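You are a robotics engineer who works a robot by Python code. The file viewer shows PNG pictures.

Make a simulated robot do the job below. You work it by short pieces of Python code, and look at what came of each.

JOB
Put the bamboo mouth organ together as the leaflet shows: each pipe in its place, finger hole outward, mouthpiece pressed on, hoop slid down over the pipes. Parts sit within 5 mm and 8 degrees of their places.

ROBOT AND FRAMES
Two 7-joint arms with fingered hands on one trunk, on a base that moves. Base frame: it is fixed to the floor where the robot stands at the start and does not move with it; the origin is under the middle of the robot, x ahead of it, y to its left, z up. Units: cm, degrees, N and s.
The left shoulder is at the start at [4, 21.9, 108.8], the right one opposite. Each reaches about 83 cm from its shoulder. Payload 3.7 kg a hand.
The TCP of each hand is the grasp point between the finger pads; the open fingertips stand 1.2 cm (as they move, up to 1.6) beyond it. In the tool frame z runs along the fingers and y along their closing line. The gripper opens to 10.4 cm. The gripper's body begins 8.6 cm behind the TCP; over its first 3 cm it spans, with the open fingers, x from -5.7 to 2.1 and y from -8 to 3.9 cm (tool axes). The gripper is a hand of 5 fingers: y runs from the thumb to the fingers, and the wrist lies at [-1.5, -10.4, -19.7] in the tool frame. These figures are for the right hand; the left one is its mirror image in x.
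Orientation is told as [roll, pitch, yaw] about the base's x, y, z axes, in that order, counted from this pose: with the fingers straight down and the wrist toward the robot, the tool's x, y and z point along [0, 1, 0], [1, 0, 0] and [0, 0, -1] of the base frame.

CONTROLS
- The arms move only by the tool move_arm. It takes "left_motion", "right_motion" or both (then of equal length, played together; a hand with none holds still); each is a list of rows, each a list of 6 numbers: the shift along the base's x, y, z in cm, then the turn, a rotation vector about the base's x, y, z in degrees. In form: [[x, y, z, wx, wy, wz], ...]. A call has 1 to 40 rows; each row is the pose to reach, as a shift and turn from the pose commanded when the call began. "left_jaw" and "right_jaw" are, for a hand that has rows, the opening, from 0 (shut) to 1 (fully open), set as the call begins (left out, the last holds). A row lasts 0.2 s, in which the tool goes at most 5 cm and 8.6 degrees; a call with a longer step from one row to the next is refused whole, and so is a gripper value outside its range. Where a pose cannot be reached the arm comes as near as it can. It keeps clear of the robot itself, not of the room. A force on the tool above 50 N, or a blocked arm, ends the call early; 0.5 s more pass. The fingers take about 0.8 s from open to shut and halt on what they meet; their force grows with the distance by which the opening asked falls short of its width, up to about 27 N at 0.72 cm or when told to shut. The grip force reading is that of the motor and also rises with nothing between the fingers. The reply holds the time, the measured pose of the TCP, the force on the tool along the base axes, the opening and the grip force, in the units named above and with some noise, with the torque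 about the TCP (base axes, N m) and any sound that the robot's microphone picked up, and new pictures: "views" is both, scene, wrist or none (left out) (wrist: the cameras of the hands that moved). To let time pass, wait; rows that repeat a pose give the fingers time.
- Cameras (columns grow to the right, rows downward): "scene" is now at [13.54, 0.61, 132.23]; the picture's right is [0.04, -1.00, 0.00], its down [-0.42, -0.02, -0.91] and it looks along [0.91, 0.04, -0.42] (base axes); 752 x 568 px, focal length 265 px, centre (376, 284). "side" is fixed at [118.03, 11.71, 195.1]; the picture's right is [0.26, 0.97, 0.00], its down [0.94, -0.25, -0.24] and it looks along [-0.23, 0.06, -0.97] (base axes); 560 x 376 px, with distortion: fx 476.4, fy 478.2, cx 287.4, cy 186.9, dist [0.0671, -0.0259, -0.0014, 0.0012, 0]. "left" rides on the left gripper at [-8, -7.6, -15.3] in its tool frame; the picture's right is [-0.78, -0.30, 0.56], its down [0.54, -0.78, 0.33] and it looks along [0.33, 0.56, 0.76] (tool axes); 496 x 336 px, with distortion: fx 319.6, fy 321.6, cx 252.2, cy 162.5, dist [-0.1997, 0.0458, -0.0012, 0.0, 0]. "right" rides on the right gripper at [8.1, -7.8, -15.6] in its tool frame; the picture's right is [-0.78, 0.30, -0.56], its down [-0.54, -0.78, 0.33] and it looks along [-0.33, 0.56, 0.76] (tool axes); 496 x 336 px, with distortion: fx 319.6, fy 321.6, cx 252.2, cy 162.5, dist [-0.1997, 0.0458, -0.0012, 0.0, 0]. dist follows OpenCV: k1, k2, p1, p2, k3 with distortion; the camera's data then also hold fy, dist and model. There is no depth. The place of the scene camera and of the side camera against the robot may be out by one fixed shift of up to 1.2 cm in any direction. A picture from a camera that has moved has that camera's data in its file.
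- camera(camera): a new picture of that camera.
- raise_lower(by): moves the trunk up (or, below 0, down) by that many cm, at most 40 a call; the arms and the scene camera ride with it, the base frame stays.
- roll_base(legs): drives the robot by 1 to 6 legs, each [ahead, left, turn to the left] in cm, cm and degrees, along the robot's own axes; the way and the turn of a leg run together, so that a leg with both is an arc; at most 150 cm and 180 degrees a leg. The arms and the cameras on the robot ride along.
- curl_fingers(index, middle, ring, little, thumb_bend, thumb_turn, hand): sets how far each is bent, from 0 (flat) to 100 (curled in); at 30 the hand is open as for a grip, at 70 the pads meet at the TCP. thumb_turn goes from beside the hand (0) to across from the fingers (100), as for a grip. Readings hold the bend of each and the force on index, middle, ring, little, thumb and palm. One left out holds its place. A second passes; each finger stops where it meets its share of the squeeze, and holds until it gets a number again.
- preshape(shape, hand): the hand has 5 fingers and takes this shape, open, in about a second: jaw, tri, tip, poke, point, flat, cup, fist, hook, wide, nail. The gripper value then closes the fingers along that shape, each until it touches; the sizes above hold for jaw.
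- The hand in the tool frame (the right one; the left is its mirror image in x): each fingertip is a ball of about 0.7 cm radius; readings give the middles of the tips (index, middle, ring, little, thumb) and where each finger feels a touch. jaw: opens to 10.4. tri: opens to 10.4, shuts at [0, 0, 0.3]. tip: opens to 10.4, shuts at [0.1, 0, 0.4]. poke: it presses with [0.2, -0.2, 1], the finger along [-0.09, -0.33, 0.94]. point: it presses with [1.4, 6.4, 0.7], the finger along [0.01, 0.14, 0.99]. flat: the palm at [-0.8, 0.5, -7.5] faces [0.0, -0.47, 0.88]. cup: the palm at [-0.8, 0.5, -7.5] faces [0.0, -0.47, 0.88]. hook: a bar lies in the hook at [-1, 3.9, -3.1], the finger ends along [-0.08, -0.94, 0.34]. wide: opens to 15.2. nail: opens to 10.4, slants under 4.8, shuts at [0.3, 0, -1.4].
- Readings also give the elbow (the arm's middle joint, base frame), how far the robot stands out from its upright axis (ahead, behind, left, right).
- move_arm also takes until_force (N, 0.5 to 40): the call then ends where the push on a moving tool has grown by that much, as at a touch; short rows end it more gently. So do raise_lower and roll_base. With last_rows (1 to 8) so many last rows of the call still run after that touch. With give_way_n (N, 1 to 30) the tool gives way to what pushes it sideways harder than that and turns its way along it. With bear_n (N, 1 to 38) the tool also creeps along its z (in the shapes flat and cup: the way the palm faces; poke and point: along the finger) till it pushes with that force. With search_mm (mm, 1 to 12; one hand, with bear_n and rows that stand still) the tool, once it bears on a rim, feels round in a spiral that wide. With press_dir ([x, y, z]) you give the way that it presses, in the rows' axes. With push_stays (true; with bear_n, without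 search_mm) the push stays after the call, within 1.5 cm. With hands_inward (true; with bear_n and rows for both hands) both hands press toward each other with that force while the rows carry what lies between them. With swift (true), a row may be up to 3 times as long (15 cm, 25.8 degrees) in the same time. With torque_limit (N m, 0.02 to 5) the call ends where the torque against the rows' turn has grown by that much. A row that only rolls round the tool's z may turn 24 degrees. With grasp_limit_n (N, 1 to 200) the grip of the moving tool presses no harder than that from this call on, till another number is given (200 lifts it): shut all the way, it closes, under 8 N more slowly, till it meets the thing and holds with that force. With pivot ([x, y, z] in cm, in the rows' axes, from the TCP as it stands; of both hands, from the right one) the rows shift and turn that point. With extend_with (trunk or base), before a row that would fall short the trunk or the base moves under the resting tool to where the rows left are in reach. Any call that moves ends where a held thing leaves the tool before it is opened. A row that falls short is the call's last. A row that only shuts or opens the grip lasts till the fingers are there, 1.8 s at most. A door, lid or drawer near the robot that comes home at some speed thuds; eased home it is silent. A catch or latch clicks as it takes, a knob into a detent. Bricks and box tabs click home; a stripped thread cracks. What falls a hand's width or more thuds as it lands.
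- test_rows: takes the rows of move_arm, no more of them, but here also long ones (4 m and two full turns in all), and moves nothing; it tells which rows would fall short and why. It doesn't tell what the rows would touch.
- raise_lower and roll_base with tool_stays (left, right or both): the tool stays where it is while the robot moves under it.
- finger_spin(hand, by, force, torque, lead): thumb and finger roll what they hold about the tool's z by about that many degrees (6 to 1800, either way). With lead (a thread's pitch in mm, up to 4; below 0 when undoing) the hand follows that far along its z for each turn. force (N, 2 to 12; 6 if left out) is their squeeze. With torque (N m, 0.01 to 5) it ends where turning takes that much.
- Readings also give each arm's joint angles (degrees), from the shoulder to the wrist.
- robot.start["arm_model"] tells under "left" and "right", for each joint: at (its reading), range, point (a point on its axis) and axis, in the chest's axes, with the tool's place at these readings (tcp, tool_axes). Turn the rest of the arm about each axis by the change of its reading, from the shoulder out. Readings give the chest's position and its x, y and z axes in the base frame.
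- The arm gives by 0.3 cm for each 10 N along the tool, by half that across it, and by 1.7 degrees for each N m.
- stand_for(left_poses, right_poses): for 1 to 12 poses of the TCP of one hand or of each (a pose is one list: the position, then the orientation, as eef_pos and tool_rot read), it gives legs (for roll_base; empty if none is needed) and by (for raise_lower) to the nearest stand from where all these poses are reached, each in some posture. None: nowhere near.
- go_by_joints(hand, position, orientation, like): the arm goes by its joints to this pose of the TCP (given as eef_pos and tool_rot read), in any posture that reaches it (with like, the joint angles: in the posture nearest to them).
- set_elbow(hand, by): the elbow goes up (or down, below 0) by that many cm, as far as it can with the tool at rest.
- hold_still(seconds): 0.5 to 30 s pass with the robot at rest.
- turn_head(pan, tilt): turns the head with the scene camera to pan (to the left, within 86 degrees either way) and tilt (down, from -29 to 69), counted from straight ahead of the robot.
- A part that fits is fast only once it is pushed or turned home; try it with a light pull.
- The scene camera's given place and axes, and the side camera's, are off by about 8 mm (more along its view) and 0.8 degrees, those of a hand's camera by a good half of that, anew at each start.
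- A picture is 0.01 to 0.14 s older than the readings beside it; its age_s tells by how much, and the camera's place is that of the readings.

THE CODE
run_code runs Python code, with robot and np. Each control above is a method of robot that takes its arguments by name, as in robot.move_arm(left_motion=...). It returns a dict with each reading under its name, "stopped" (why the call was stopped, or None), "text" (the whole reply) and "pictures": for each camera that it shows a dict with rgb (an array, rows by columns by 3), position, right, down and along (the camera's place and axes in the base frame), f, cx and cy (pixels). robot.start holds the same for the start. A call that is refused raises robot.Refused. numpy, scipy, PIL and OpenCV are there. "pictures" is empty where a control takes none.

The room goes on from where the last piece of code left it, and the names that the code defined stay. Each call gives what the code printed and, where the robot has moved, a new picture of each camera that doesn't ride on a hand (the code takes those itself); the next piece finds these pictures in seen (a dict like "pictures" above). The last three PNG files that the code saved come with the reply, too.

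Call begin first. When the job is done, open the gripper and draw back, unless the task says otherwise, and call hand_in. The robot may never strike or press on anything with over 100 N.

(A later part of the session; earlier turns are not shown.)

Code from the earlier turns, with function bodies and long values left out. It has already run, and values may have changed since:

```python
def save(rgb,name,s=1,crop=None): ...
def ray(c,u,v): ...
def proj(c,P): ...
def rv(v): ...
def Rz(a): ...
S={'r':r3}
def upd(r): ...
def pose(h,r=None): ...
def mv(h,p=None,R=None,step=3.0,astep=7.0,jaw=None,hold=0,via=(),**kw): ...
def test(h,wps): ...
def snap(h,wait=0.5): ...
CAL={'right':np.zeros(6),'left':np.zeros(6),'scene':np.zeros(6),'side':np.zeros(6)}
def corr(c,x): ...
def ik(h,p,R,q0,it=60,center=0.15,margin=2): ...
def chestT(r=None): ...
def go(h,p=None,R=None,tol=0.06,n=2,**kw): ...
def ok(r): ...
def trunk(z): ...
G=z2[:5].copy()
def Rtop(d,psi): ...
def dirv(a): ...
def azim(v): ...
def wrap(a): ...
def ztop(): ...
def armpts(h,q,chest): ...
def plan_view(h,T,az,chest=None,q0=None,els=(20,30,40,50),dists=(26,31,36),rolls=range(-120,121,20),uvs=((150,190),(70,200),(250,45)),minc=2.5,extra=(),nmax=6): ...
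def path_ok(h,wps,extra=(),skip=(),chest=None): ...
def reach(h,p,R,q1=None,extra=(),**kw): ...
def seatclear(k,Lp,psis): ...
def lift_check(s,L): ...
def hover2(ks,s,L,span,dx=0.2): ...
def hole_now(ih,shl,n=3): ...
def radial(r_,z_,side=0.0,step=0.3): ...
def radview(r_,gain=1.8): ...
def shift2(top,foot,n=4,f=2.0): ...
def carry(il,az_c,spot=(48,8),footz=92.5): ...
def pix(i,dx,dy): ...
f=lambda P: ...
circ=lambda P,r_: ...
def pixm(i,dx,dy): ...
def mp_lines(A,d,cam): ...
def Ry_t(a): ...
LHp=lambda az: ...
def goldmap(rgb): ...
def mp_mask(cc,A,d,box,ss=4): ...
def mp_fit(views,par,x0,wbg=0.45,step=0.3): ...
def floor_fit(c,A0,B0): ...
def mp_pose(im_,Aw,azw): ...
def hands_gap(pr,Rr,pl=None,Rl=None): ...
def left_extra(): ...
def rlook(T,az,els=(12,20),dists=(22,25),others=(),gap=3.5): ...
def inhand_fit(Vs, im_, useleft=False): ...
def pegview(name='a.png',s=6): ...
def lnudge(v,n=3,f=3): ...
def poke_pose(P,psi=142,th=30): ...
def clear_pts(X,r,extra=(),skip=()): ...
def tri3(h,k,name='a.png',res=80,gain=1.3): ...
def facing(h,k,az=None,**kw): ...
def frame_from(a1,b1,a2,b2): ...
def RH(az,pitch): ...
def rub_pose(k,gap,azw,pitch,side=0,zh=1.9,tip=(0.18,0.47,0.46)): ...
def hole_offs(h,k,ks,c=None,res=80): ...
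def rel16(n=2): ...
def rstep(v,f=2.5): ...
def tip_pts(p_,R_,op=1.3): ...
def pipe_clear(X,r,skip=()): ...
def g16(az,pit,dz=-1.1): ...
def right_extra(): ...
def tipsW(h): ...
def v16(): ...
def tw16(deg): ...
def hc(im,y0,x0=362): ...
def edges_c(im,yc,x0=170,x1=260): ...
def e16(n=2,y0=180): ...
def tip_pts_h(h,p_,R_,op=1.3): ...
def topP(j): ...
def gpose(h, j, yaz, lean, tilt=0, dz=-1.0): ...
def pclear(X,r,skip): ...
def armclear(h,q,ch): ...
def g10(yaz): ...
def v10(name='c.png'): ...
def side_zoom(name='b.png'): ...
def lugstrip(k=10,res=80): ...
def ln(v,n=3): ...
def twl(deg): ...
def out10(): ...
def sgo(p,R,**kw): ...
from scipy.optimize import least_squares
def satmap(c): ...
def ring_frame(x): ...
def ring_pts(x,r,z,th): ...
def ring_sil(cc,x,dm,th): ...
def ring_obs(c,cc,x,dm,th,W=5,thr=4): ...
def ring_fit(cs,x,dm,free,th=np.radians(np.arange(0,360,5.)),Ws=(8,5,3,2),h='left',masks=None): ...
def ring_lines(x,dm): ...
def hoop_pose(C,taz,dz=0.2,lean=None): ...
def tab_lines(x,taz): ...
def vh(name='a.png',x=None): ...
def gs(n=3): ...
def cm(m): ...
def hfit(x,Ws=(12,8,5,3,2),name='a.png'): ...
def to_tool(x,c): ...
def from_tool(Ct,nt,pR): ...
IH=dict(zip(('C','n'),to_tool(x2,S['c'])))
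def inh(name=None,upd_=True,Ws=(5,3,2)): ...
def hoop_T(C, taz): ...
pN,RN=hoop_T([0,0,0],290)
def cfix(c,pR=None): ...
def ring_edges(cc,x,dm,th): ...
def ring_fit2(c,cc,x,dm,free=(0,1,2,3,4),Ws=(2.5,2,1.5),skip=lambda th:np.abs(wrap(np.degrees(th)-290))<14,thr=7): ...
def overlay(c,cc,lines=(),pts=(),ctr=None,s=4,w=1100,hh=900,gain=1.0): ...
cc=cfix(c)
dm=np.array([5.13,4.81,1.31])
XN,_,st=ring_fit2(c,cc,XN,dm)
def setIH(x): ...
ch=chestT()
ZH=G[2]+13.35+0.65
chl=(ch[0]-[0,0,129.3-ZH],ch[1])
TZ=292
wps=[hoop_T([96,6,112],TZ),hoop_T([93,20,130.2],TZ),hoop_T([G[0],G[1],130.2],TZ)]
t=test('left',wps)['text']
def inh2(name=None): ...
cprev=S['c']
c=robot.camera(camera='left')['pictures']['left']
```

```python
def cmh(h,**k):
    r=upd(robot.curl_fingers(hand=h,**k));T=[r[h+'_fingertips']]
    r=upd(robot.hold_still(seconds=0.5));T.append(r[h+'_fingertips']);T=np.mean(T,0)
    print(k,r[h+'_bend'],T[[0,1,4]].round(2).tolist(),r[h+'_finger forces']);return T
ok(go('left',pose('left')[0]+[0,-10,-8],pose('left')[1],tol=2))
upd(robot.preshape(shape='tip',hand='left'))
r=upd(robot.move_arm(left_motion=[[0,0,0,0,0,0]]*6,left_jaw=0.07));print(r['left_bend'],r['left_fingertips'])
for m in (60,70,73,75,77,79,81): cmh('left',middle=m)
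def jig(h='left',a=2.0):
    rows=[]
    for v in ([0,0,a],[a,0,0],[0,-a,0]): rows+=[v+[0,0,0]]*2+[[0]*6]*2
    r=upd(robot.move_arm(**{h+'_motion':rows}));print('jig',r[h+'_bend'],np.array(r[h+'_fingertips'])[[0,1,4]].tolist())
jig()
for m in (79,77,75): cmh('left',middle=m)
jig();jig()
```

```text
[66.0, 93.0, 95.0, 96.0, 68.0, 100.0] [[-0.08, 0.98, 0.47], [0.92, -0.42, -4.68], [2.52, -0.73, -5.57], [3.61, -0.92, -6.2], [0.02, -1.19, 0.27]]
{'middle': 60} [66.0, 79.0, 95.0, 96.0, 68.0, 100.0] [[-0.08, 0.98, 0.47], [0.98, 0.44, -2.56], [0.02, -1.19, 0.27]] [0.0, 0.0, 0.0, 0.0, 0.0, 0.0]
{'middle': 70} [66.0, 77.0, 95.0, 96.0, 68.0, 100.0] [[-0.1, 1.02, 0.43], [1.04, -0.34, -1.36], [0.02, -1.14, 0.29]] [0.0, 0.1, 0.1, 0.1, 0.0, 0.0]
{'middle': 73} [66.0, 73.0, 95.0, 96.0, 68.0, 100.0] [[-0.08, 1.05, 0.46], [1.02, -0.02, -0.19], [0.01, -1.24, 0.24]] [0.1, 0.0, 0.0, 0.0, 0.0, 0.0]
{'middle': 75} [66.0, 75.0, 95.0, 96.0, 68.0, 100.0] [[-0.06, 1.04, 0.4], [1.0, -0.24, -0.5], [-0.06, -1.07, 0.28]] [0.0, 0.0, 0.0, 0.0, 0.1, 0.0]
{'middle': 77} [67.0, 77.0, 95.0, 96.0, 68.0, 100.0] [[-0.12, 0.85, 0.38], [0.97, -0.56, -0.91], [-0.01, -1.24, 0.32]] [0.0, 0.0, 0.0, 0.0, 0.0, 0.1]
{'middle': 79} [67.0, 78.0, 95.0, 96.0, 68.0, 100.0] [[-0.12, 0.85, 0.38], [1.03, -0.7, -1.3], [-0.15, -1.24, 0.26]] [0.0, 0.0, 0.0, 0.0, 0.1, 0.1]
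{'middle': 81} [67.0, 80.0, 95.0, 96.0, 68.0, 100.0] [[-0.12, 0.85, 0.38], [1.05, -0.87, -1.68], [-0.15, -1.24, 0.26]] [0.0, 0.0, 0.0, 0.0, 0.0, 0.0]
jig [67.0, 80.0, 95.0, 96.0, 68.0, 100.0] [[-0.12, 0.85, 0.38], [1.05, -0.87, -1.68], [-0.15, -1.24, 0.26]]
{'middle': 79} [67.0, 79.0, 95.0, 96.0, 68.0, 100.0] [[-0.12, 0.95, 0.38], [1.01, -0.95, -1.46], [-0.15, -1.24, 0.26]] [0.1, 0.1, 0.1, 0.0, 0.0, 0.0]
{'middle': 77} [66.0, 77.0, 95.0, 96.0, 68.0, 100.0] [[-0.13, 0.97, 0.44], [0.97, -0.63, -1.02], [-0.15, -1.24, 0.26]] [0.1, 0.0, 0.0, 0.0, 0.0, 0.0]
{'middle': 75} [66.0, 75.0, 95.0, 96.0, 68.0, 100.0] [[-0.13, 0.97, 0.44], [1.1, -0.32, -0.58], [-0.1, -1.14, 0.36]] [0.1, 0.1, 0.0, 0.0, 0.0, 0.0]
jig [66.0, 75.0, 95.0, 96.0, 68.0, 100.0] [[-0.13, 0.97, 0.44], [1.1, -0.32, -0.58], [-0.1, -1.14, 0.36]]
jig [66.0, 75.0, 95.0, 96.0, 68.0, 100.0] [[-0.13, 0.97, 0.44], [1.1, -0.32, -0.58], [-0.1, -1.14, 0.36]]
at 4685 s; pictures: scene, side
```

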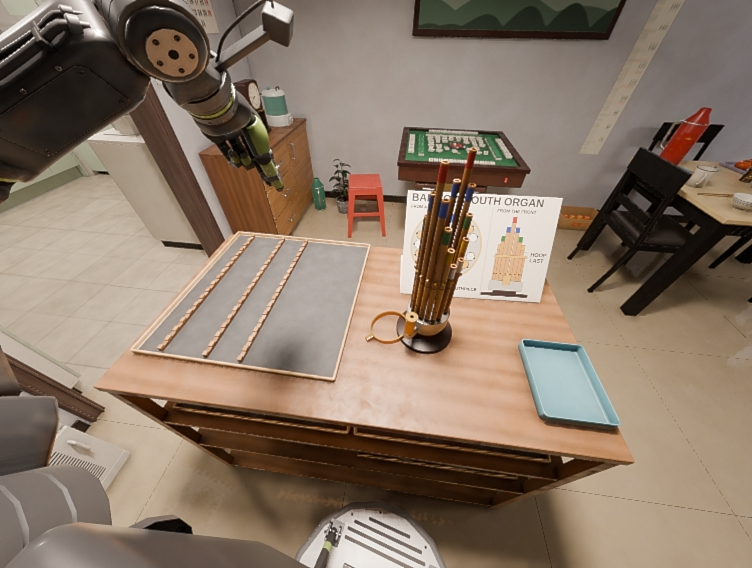

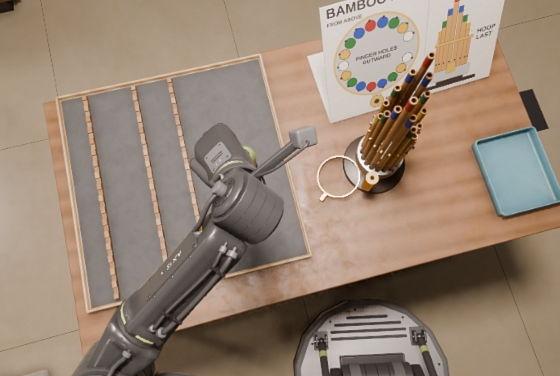

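```python
def tipreset():
    upd(robot.preshape(shape='tip',hand='left'))
    r=upd(robot.move_arm(left_motion=[[0,0,0,0,0,0]]*6,left_jaw=0.07));print('reset',r['left_bend'])
tipreset()
for m in (77,77,78,79,77): cmh('left',middle=m)
jig()
tipreset()
cmh('left',middle=80,ring=80,little=80);cmh('left',middle=78);cmh('left',ring=100,little=100)
tipreset()
cmh('left',index=60,thumb_bend=62);cmh('left',middle=77);cmh('left',middle=70);cmh('left',middle=77);cmh('left',index=66,thumb_bend=67)
```

```text
reset [66.0, 93.0, 95.0, 96.0, 67.0, 100.0]
{'middle': 77} [66.0, 86.0, 95.0, 96.0, 67.0, 100.0] [[-0.14, 0.96, 0.43], [0.88, -0.78, -3.5], [-0.01, -1.18, 0.32]] [0.0, 0.0, 0.0, 0.1, 0.1, 0.0]
{'middle': 77} [66.0, 80.0, 95.0, 96.0, 67.0, 100.0] [[-0.14, 0.96, 0.43], [1.03, -0.88, -1.92], [-0.08, -1.21, 0.32]] [0.1, 0.0, 0.0, 0.0, 0.0, 0.1]
{'middle': 78} [66.0, 78.0, 95.0, 96.0, 67.0, 100.0] [[-0.14, 0.96, 0.43], [0.87, -0.73, -1.35], [-0.08, -1.21, 0.32]] [0.0, 0.0, 0.1, 0.0, 0.0, 0.0]
{'middle': 79} [66.0, 79.0, 95.0, 96.0, 67.0, 100.0] [[-0.14, 0.96, 0.43], [0.99, -0.76, -1.3], [-0.08, -1.21, 0.32]] [0.0, 0.0, 0.0, 0.1, 0.0, 0.1]
{'middle': 77} [66.0, 77.0, 95.0, 96.0, 67.0, 100.0] [[-0.14, 0.96, 0.43], [0.96, -0.61, -0.94], [-0.08, -1.21, 0.32]] [0.0, 0.0, 0.0, 0.0, 0.1, 0.0]
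jig [66.0, 77.0, 95.0, 96.0, 67.0, 100.0] [[-0.14, 0.96, 0.43], [0.94, -0.55, -0.9], [-0.08, -1.21, 0.32]]
reset [66.0, 93.0, 95.0, 96.0, 68.0, 100.0]
{'middle': 80, 'ring': 80, 'little': 80} [66.0, 87.0, 87.0, 89.0, 68.0, 100.0] [[-0.1, 1.09, 0.33], [0.93, -0.91, -3.54], [0.06, -1.2, 0.26]] [0.1, 0.0, 0.1, 0.1, 0.1, 0.0]
{'middle': 78} [66.0, 81.0, 81.0, 83.0, 67.0, 100.0] [[-0.1, 1.09, 0.33], [0.99, -0.98, -2.16], [-0.07, -1.29, 0.39]] [0.1, 0.0, 0.0, 0.1, 0.1, 0.1]
{'ring': 100, 'little': 100} [66.0, 78.0, 92.0, 94.0, 68.0, 100.0] [[-0.1, 1.09, 0.33], [1.04, -0.77, -1.19], [-0.09, -1.15, 0.35]] [0.0, 0.0, 0.1, 0.1, 0.0, 0.0]
reset [67.0, 93.0, 95.0, 96.0, 68.0, 100.0]
{'index': 60, 'thumb_bend': 62} [60.0, 93.0, 95.0, 96.0, 63.0, 100.0] [[-0.61, 1.94, 0.4], [0.89, -0.34, -4.76], [-0.02, -1.77, 0.3]] [0.0, 0.0, 0.0, 0.0, 0.0, 0.1]
{'middle': 77} [60.0, 86.0, 95.0, 96.0, 62.0, 100.0] [[-0.61, 1.94, 0.4], [1.02, -0.82, -3.4], [-0.03, -1.88, 0.37]] [0.0, 0.0, 0.0, 0.0, 0.0, 0.1]
{'middle': 70} [60.0, 77.0, 95.0, 96.0, 63.0, 100.0] [[-0.61, 1.94, 0.4], [1.03, -0.35, -1.36], [-0.02, -1.82, 0.32]] [0.0, 0.0, 0.0, 0.0, 0.0, 0.0]
{'middle': 77} [60.0, 77.0, 95.0, 96.0, 62.0, 100.0] [[-0.61, 1.94, 0.4], [1.02, -0.6, -0.99], [-0.01, -1.77, 0.28]] [0.0, 0.0, 0.0, 0.1, 0.0, 0.0]
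{'index': 66, 'thumb_bend': 67} [66.0, 77.0, 95.0, 96.0, 68.0, 100.0] [[-0.64, 1.2, 0.4], [1.02, -0.6, -0.99], [-0.04, -1.36, 0.41]] [0.1, 0.1, 0.1, 0.0, 0.0, 0.0]
at 4721 s; pictures: scene, side
```

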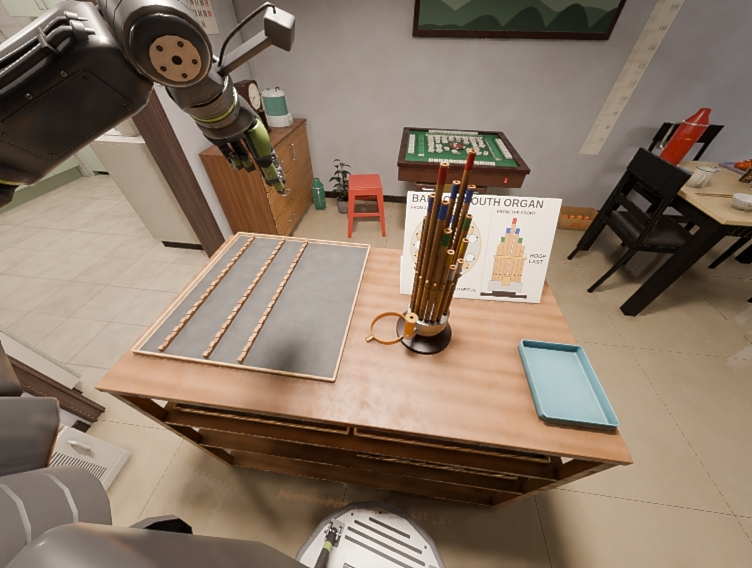

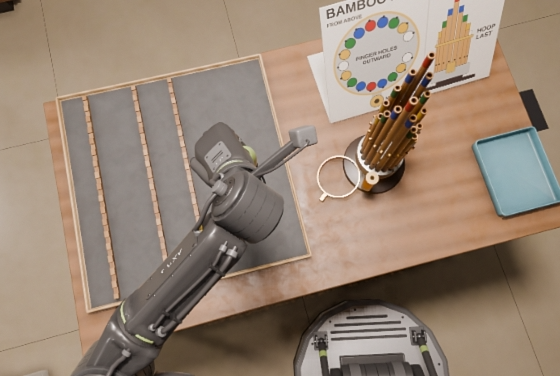

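```python
upd(robot.preshape(shape='tip',hand='left'));upd(robot.move_arm(left_motion=[[0,0,0,0,0,0]]*4,left_jaw=0.2))
Ra=Rtop([0,0,1],205)@Ry_t(-22)
assert reach('left',np.array([97,18,96.]),Ra,tol=0.5)
cA=snap('left');save(cA['rgb'],'a.png',2.2);print(S['r']['left_joint angles'],S['r']['left_elbow'])
assert reach('left',np.array([92,17,93.]),Rtop([0,0,1],180)@Ry_t(-40),tol=0.5)
cB=snap('left');save(cB['rgb'],'b.png',2.2)
```

```text
path clearance 6.7 margin 18
[80.0, 66.9, -99.0, 125.3, 33.2, -67.7, 117.9] [120.75, -12.25, 120.84]
path clearance 3.5 margin 23
at 4730 s; pictures: scene, side, a.png, b.png
```

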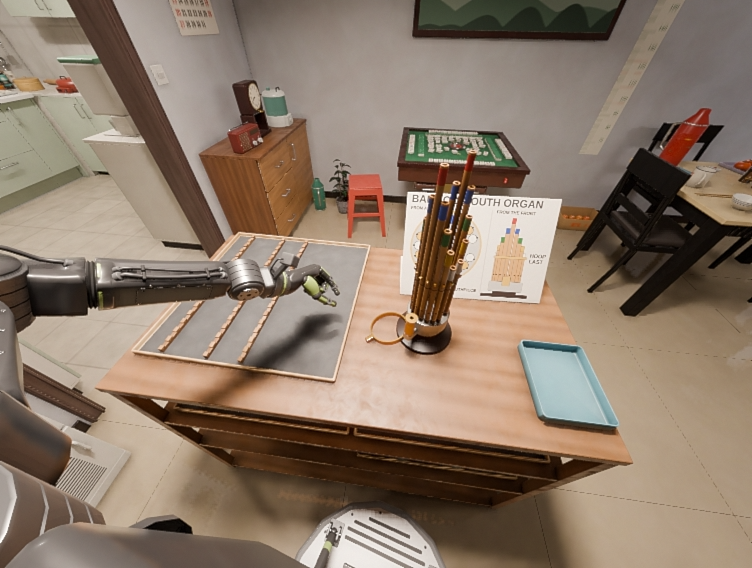

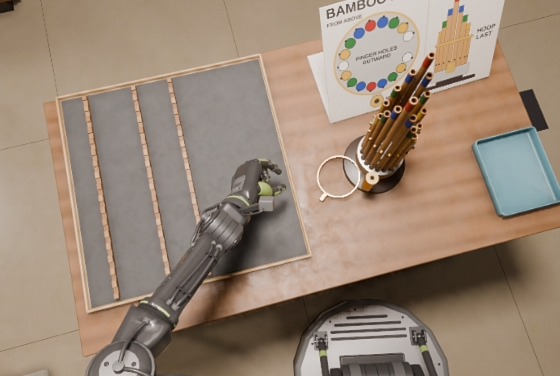

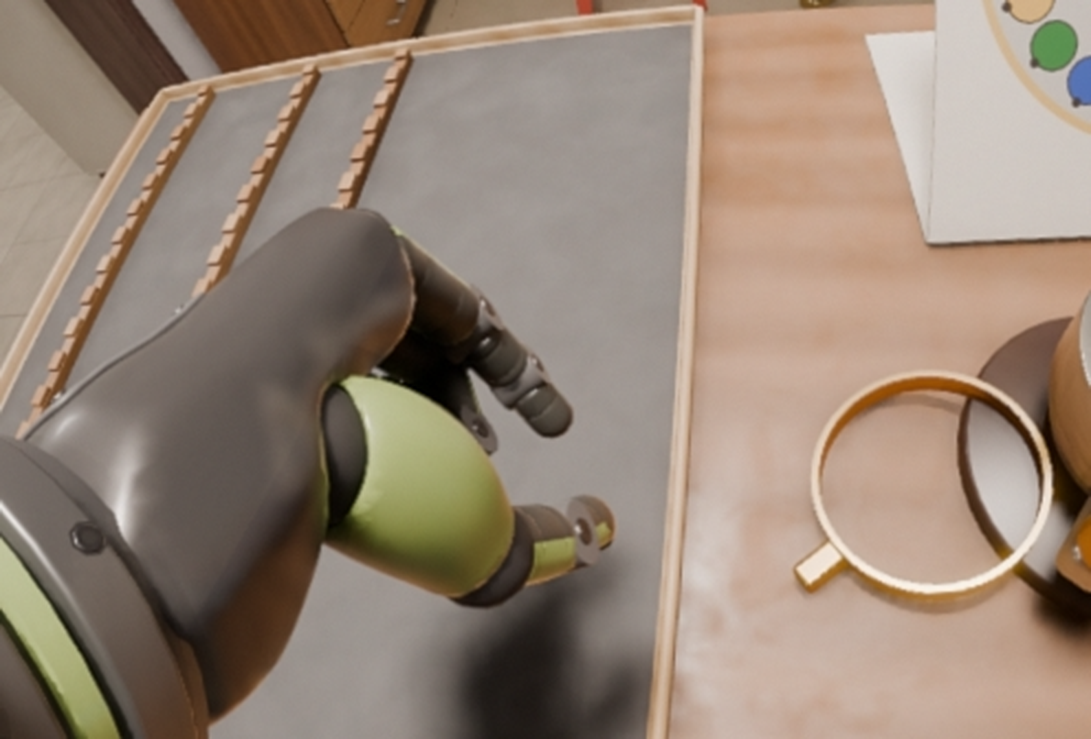

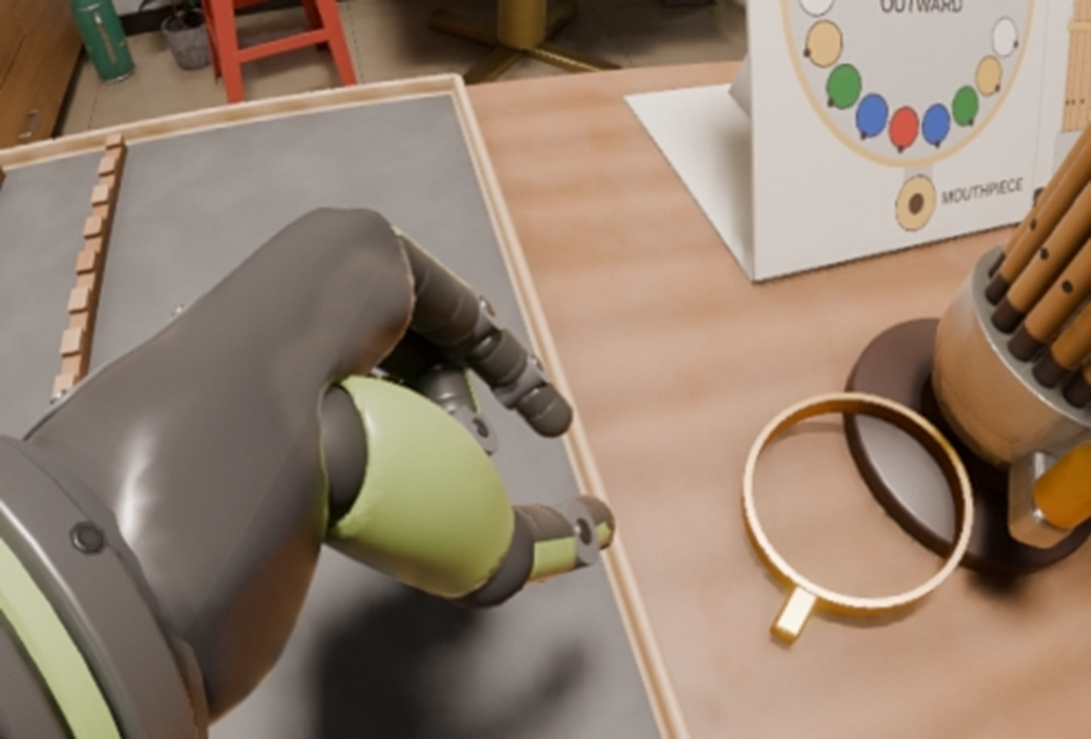

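```python
ccA,ccB=corr(cA,CAL['left']),corr(cB,CAL['left'])
def init_ring(cc,uvs,x0):
    uvs=np.array(uvs,float);th=np.radians(np.arange(0,360,2.))
    def f(x):
        q=proj(cc,ring_pts(x,4.97,0.65,th));return np.linalg.norm(uvs[:,None]-q[None],axis=2).min(1)
    return least_squares(f,x0).x
uA=np.array([(815,480),(850,402),(925,375),(1010,405),(1047,480),(1015,560),(935,588),(850,558)])/2.2
uB=np.array([(748,500),(775,425),(840,397),(920,420),(967,500),(945,575),(875,604),(790,577)])/2.2
xa=init_ring(ccA,uA,[93.5,31,83.7,10,0]);xb=init_ring(ccB,uB,[93.5,31,83.7,10,0]);print(xa,xb)
sk=lambda th:np.abs(wrap(np.degrees(th)-320))<10
xa,_,sa=ring_fit2(cA,ccA,xa,dm,skip=sk);xb,_,sb=ring_fit2(cB,ccB,xb,dm,skip=sk);print(xa,sa,xb,sb)
def tab_az(cc,x,uv):
    C,Rr=ring_frame(x);o,d=ray(cc,*uv);n=Rr[:,2];P=o+d*((C+0.65*n-o)@n)/(d@n);v=Rr.T@(P-C);return azim(v),np.hypot(*v[:2]),P
print(tab_az(ccA,xa,np.array([806,574])/2.2),tab_az(ccB,xb,np.array([786,630])/2.2))
xh=(xa+xb)/2
save(np.hstack([overlay(c_,cc_,ring_lines(x_,dm),ctr=x_[:3],s=4,w=650,hh=650) for c_,cc_,x_ in ((cA,ccA,xa),(cB,ccB,xb))]),'a.png')
```

```text
[92.8  31.21 83.83 11.32 -3.05] [92.66 31.32 83.59 13.9  -2.76]
[92.71 31.24 83.83 11.1  -1.8 ] (277, 270, 0.15) [92.6  31.23 83.76 11.04 -1.7 ] (299, 291, 0.18)
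(np.float64(307.6222931978763), np.float64(6.8483914330912485), array([96.88, 25.77, 83.56])) (np.float64(307.25368914071527), np.float64(7.082438482089714), array([96.88, 25.56, 83.44]))
at 4730 s; pictures: a.png
```

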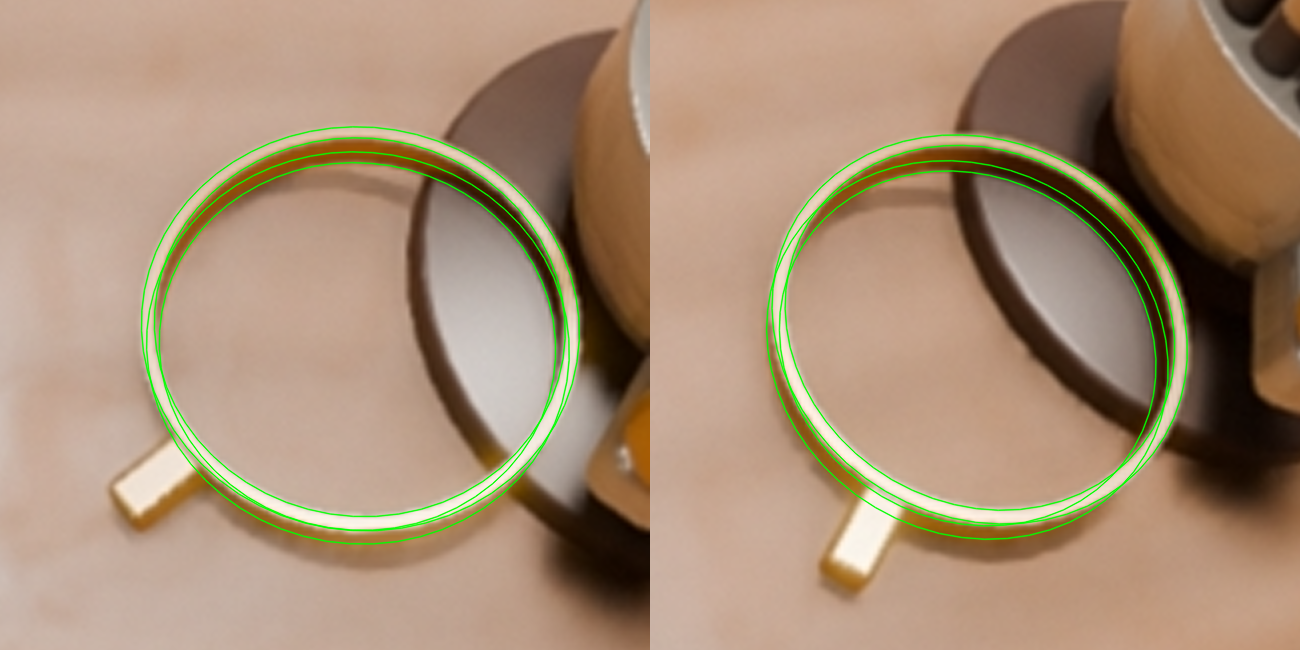

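```python
TABAZ=307.4
def pinch_pose(x,taz,lean,rg=5.9,dz=0.25):
    C,Rr=ring_frame(x);R_=Rr@Rtop([0,0,1],taz-90)@Ry_t(-lean);return C+Rr@(rg*dirv(taz)+[0,0,dz])-R_@[-0.04,-0.05,0.36],R_
trunk(116)
pg,Rg=pinch_pose(xh,TABAZ,14);print(pg,Rg.round(2))
print(path_ok('left',[(pg+[0,-3,7],Rg),(pg+[0,0,2.5],Rg)]))
t=test('left',[(pg+[0,-3,7],Rg),(pg+[0,0,2.5],Rg),(pg,Rg)])['text'];print(t);assert t.startswith('every')
ok(go('left',pg+[0,0,2.5],Rg,via=[(pg+[0,-3,7],Rg)],step=1.5,tol=0.1));print(S['r']['left_joint angles'],S['r']['left_elbow'])
def wfit(x,taz,name='a.png',free=(0,1,2,3,4),Ws=(6,4,2.5,2,1.5)):
    c=snap('left');S['c']=c;cc=corr(c,CAL['left']);x,_,st=ring_fit2(c,cc,x,dm,free=free,Ws=Ws,skip=lambda th:np.abs(wrap(np.degrees(th)-taz))<14);print('world',x.round(2),st)
    if name: save(overlay(c,cc,ring_lines(x,dm)[1::2]+tab_lines(x,taz)[1:],tipsW('left')[[0,1,4]],ctr=x[:3]+1.5*dirv(taz),s=4.5,w=1150,hh=900),name)
    return x
xh=wfit(xh,TABAZ)
```

```text
[96.27 26.38 83.56] [[ 0.6  -0.79 -0.12]
 [-0.71 -0.59  0.38]
 [-0.37 -0.14 -0.92]]
(np.float64(-1.1), np.float64(24.88971592138418), np.float64(8.17968335832021e-06), array([ 72.81,  47.28, -90.95, 114.6 ,  38.39, -81.67, 130.82]))
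every row is in reach
left fingertips at the last pose, as now bent (base frame): [[94.9, 25.5, 82.8], [97.7, 24.2, 87.5], [99.0, 22.9, 87.7], [99.8, 21.9, 87.9], [97.7, 27.6, 83.4]]
[79.2, 47.0, -97.8, 115.3, 41.0, -79.7, 134.1] [113.8, -3.98, 111.13]
world [92.78 31.04 83.86 11.06 -1.83] (291, 289, 0.12)
at 4737 s; pictures: scene, side, a.png
```

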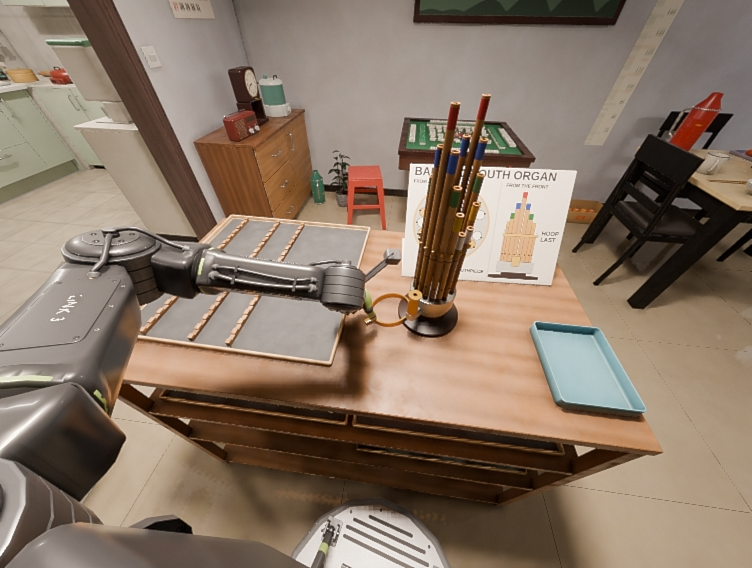

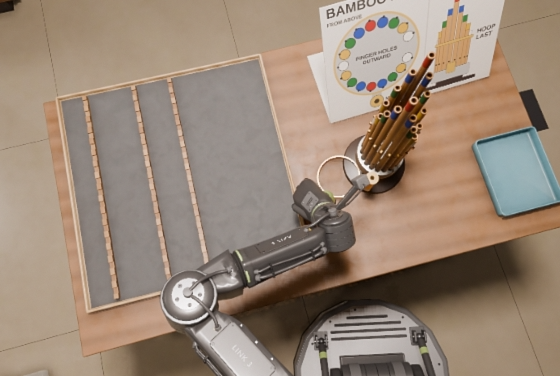

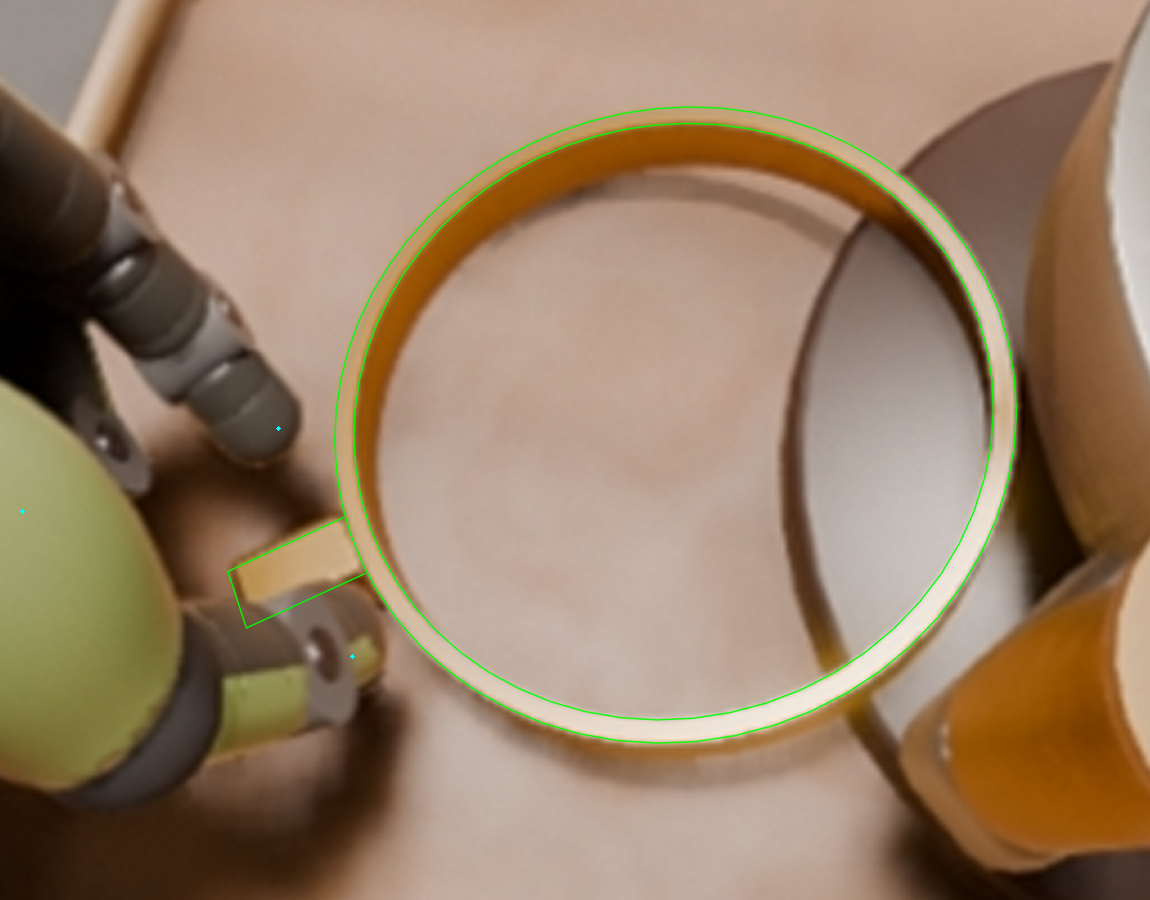

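```python
pg,Rg=pinch_pose(xh,TABAZ,14,rg=6.05);pg=pg-0.2*Rg[:,1]
sgo(pg+[0,0,1.3],Rg,tol=0.1)
r=mv('left',pg+[0,0,-0.1],Rg,step=0.15,until_force=1.5)
print(r['stopped'],pose('left')[0]-pg,r['left_finger forces'],r.get('left_touch'),r['left_contact_force'])
xh=wfit(xh,TABAZ)
```

```text
None [ 0.05 -0.15 -0.17] [0.0, 0.0, 0.0, 0.1, 0.0, 0.1] None [0.0, -0.5, 0.1]
world [92.68 31.09 83.76 11.07 -1.82] (302, 302, 0.11)
at 4741 s; pictures: scene, side, a.png
```

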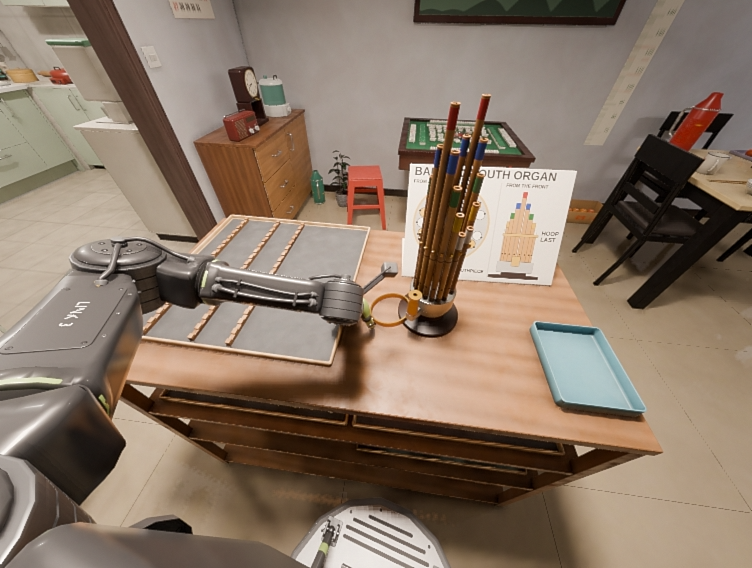

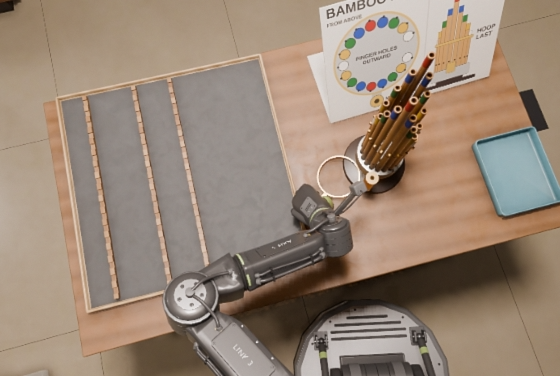

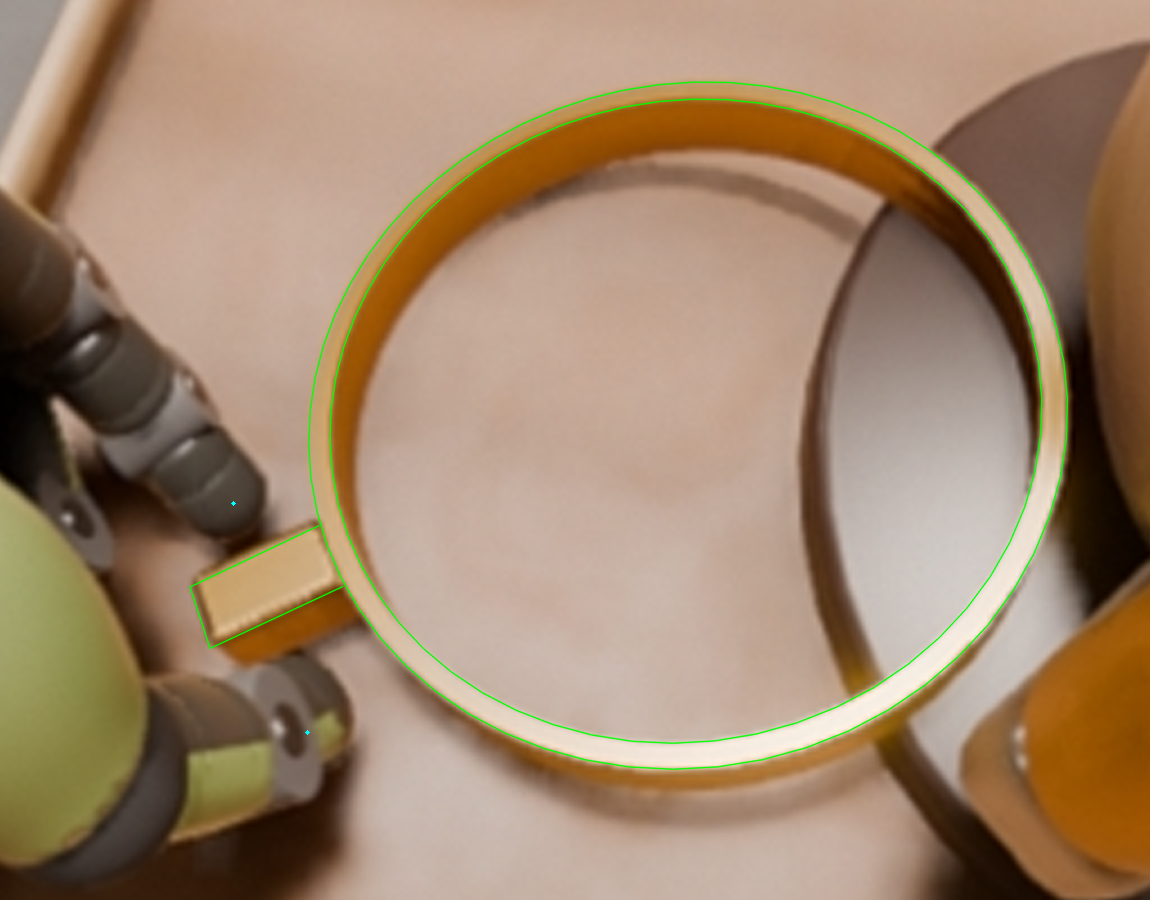

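```python
C,Rr=ring_frame(xh);u=Rr@dirv(TABAZ)
r=ln(-0.42*u,4);print(r['stopped'],r['left_finger forces'])
r=upd(robot.move_arm(left_motion=[[0,0,0,0,0,0]]*8,left_jaw=0.0,grasp_limit_n=6));gs(2)
upd(robot.move_arm(left_motion=[[0,0,0,0,0,0]]*4,left_jaw=0.0,grasp_limit_n=20));gs(2)
xh=wfit(xh,TABAZ)
def pinch_info(x,c):
    Ct,nt=to_tool(x,c);v=np.array([-0.05,0,0.35])-Ct;h=v@nt;print('pivot r %.2f, above mid %.2f, lean %.1f roll %.1f Cy %.2f'%(np.linalg.norm(v-h*nt),h,np.degrees(np.arctan2(-nt[0],-nt[2])),np.degrees(np.arcsin(nt[1])),Ct[1]))
pinch_info(xh,S['c'])
```

```text
None [0.1, 0.0, 0.0, 0.0, 0.0, 0.0]
z 83.48 touch [[-0.12, 0.68, 0.38], [-0.01, -0.48, 0.36]] tips [[-0.11, 1.16, 0.4], [0.0, -1.05, 0.22]] F [ 0.12 -0.15  0.08] ff [6.1 0.  0.  0.  6.  0. ]
z 83.48 touch [[-0.12, 0.7, 0.41], [0.01, -0.54, 0.27]] tips [[-0.11, 1.16, 0.4], [0.0, -1.0, 0.24]] F [ 0.4  0.1 -0.3] ff [18.4  0.   0.   0.  18.2  0. ]
world [92.83 31.2  83.88 11.19 -2.78] (302, 302, 0.11)
pivot r 5.84, above mid 0.03, lean 14.5 roll 1.2 Cy -0.04
at 4749 s; pictures: scene, side, a.png
```

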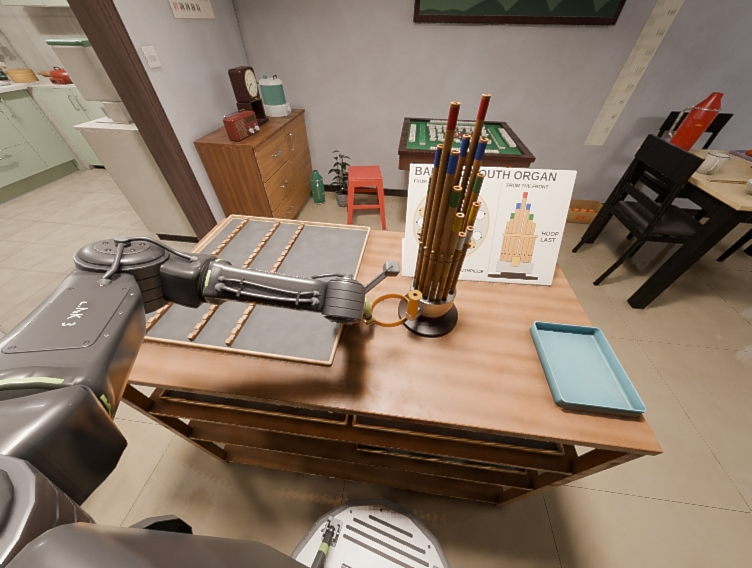

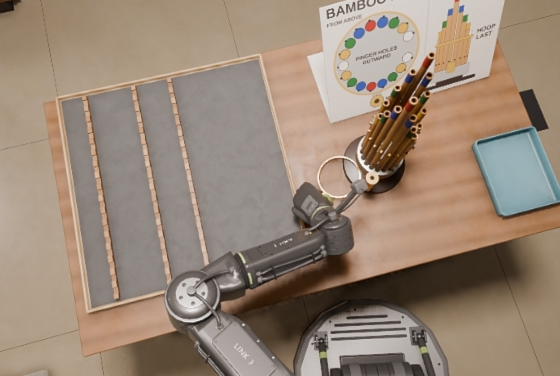

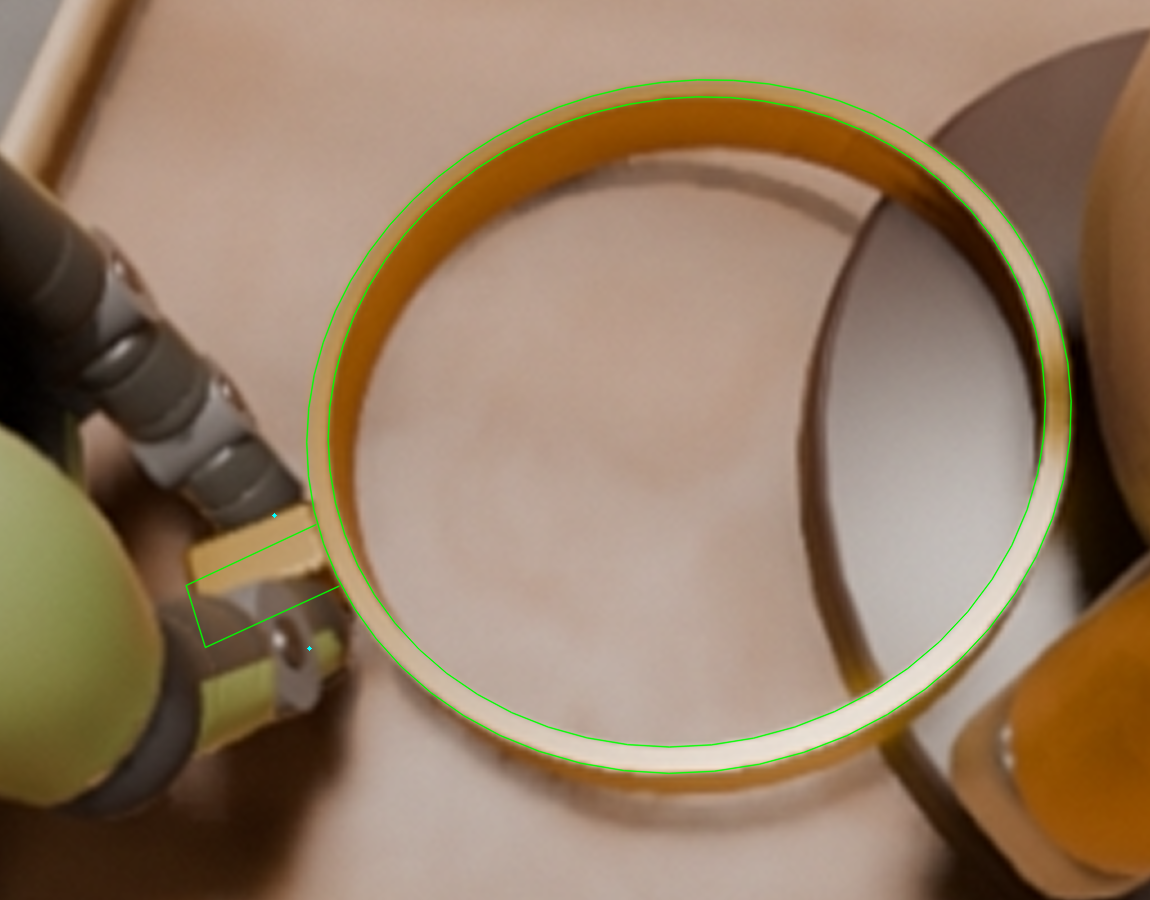

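```python
p,R=pose('left');taz=azim(R[:,0]);print(taz)
R2=Rtop([0,0,1],taz-90)@Ry_t(-22);pv=p+R@[-0.05,0,0.35];p2=pv+[0,-0.1,1.35]-R2@[-0.05,0,0.35]
assert test('left',[(p2,R2)])['text'].startswith('every')
r=mv('left',p2,R2,step=0.25,astep=1.5,until_force=3,hold=1);print(r['stopped']);gs(1)
TABAZ=taz;xh=wfit(np.r_[xh[:2],84.3,0,0],TABAZ,Ws=(10,8,6,4,2.5,2,1.5));pinch_info(xh,S['c'])
def cmw(m,tmax=6):
    r=upd(robot.curl_fingers(middle=m,hand='left'))
    for i in range(tmax):
        r=upd(robot.hold_still(seconds=1.0))
        if abs(r['left_bend'][1]-m)<0.7 or r['left_finger forces'][1]>1: break
    r=upd(robot.hold_still(seconds=0.5))
    print(m,r['left_bend'],r['left_fingertips'][1],r['left_finger forces'],(r.get('left_touch') or [0,0])[1])
cmw(83);cmw(81)
```

```text
310.00710053935
None
z 84.95 touch [[-0.03, 0.65, 0.36], [-0.06, -0.46, 0.26]] tips [[-0.11, 1.16, 0.4], [0.0, -1.0, 0.24]] F [ 0.23 -0.18 -0.51] ff [18.2  0.   0.   0.1 18.4  0. ]
world [92.7  31.27 84.26 -2.79  5.08] (189, 115, 0.45)
pivot r 6.03, above mid 0.49, lean 20.9 roll -5.7 Cy -0.13
83 [67.0, 94.0, 100.0, 100.0, 68.0, 100.0] [0.86, -0.5, -4.85] [18.2, 0.0, 0.0, 0.0, 18.2, 0.0] None
81 [67.0, 89.0, 100.0, 100.0, 68.0, 100.0] [0.93, -0.92, -3.87] [18.2, 0.0, 0.1, 0.0, 18.3, 0.0] None
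at 4766 s; pictures: scene, side, a.png
```

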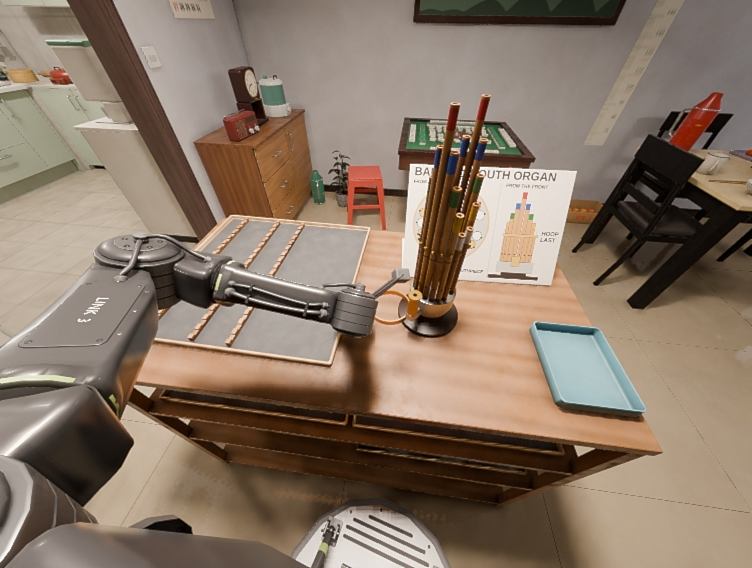

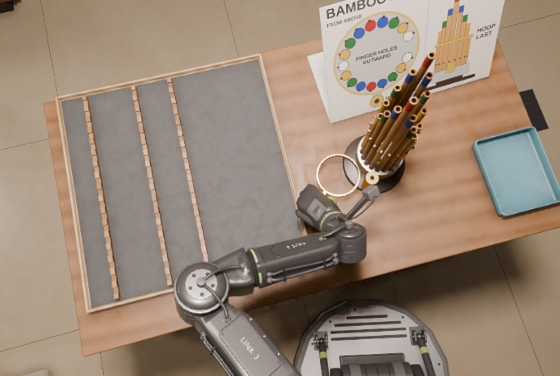

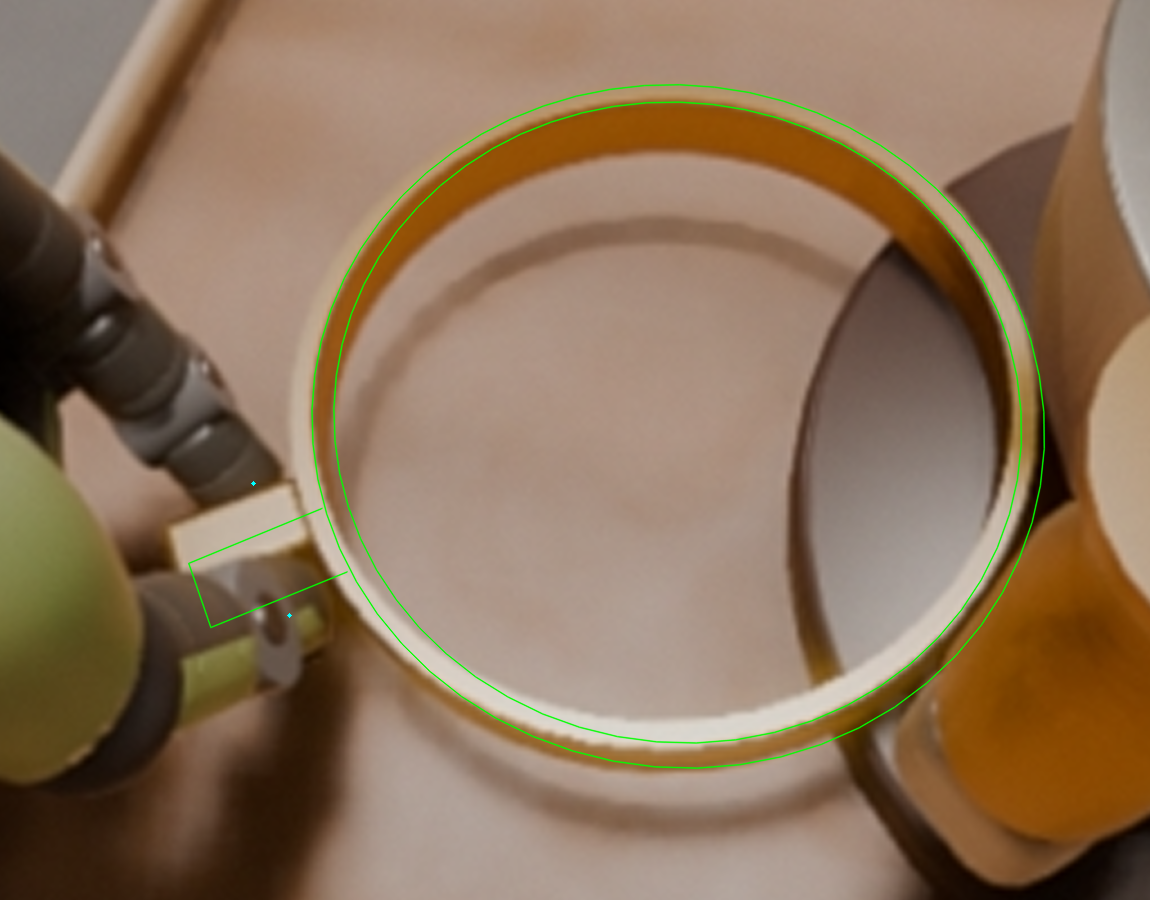

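```python
def cmw(m,n=5):
    for i in range(n):
        r=upd(robot.curl_fingers(middle=m,hand='left'))
        if abs(r['left_bend'][1]-m)<0.7 or r['left_finger forces'][1]>1: break
    r=upd(robot.curl_fingers(middle=m,hand='left'))
    print(m,r['left_bend'],r['left_fingertips'][1],r['left_finger forces'],(r.get('left_touch') or [0,0])[1])
pN,RN=np.zeros(3),Rtop([0,0,1],200)@Ry_t(-20)
PV=RN@[-0.05,0,0.35]
def xinit(lean,yaw,h=0.03,r=5.84):
    Rr=rv(dirv(20)*(lean-20)*-1)@Rz(yaw);C=PV-Rr@(r*dirv(290)+[0,0,h]);n=Rr[:,2];return np.r_[C,np.degrees(np.cross([0,0,1.],n))[:2]]
def hand_fit(name=None,multi=False,quiet=False):
    global XN
    c=snap('left');S['c']=c;cc=cfix(c);best=None
    starts=[XN] if not multi else []
    for k in range(2):
        for x0_ in starts:
            x,_,st=ring_fit2(c,cc,x0_,dm,Ws=(3,2,1.5))
            if best is None or st[1]>best[1][1]: best=(x,st)
        if best is not None and best[1][1]>230: break
        starts=[xinit(l,y) for l in (12,16,20,24,28) for y in (-5,-2.5,0,2.5,5)]
    x,st=best;C,Rr=ring_frame(x);Ct,nt=RN.T@C,RN.T@Rr[:,2];v=np.array([-0.05,0,0.35])-Ct;h=v@nt
    S['hf']=dict(x=x,st=st,r=np.linalg.norm(v-h*nt),h=h,lean=np.degrees(np.arctan2(-nt[0],-nt[2])),roll=np.degrees(np.arcsin(nt[1])),cy=Ct[1])
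    if not quiet: print('t',S['r']['t'],'r %.2f h %.2f lean %.1f roll %.1f Cy %.2f'%tuple(S['hf'][k] for k in ('r','h','lean','roll','cy')),st,np.array(S['r']['left_finger forces'])[[0,1,4]],S['r']['left_bend'][1],'Fz',S['r']['left_mean force'][2])
    if st[1]>200: XN=x;setIH(x)
    if name: save(overlay(c,cc,ring_lines(x,dm)[1::2],ctr=x[:3]+1.5*dirv(290),s=4.5,w=1150,hh=900),name)
    return x
hand_fit(multi=True)
cmw(82);hand_fit('a.png')
```

```text
t 4766.5 r 5.92 h 0.12 lean 20.0 roll 1.1 Cy -0.01 (296, 294, 0.12) [18.3  0.  18.2] 89.0 Fz -0.66
82 [68.0, 83.0, 100.0, 100.0, 68.0, 100.0] [1.0, -1.2, -2.24] [18.3, 0.0, 0.1, 0.1, 18.2, 0.0] None
t 4772.4 r 5.93 h 0.07 lean 18.7 roll -0.5 Cy 0.51 (250, 205, 0.32) [18.2  0.1 18.2] 83.0 Fz -0.55
at 4772 s; pictures: scene, side, a.png
```

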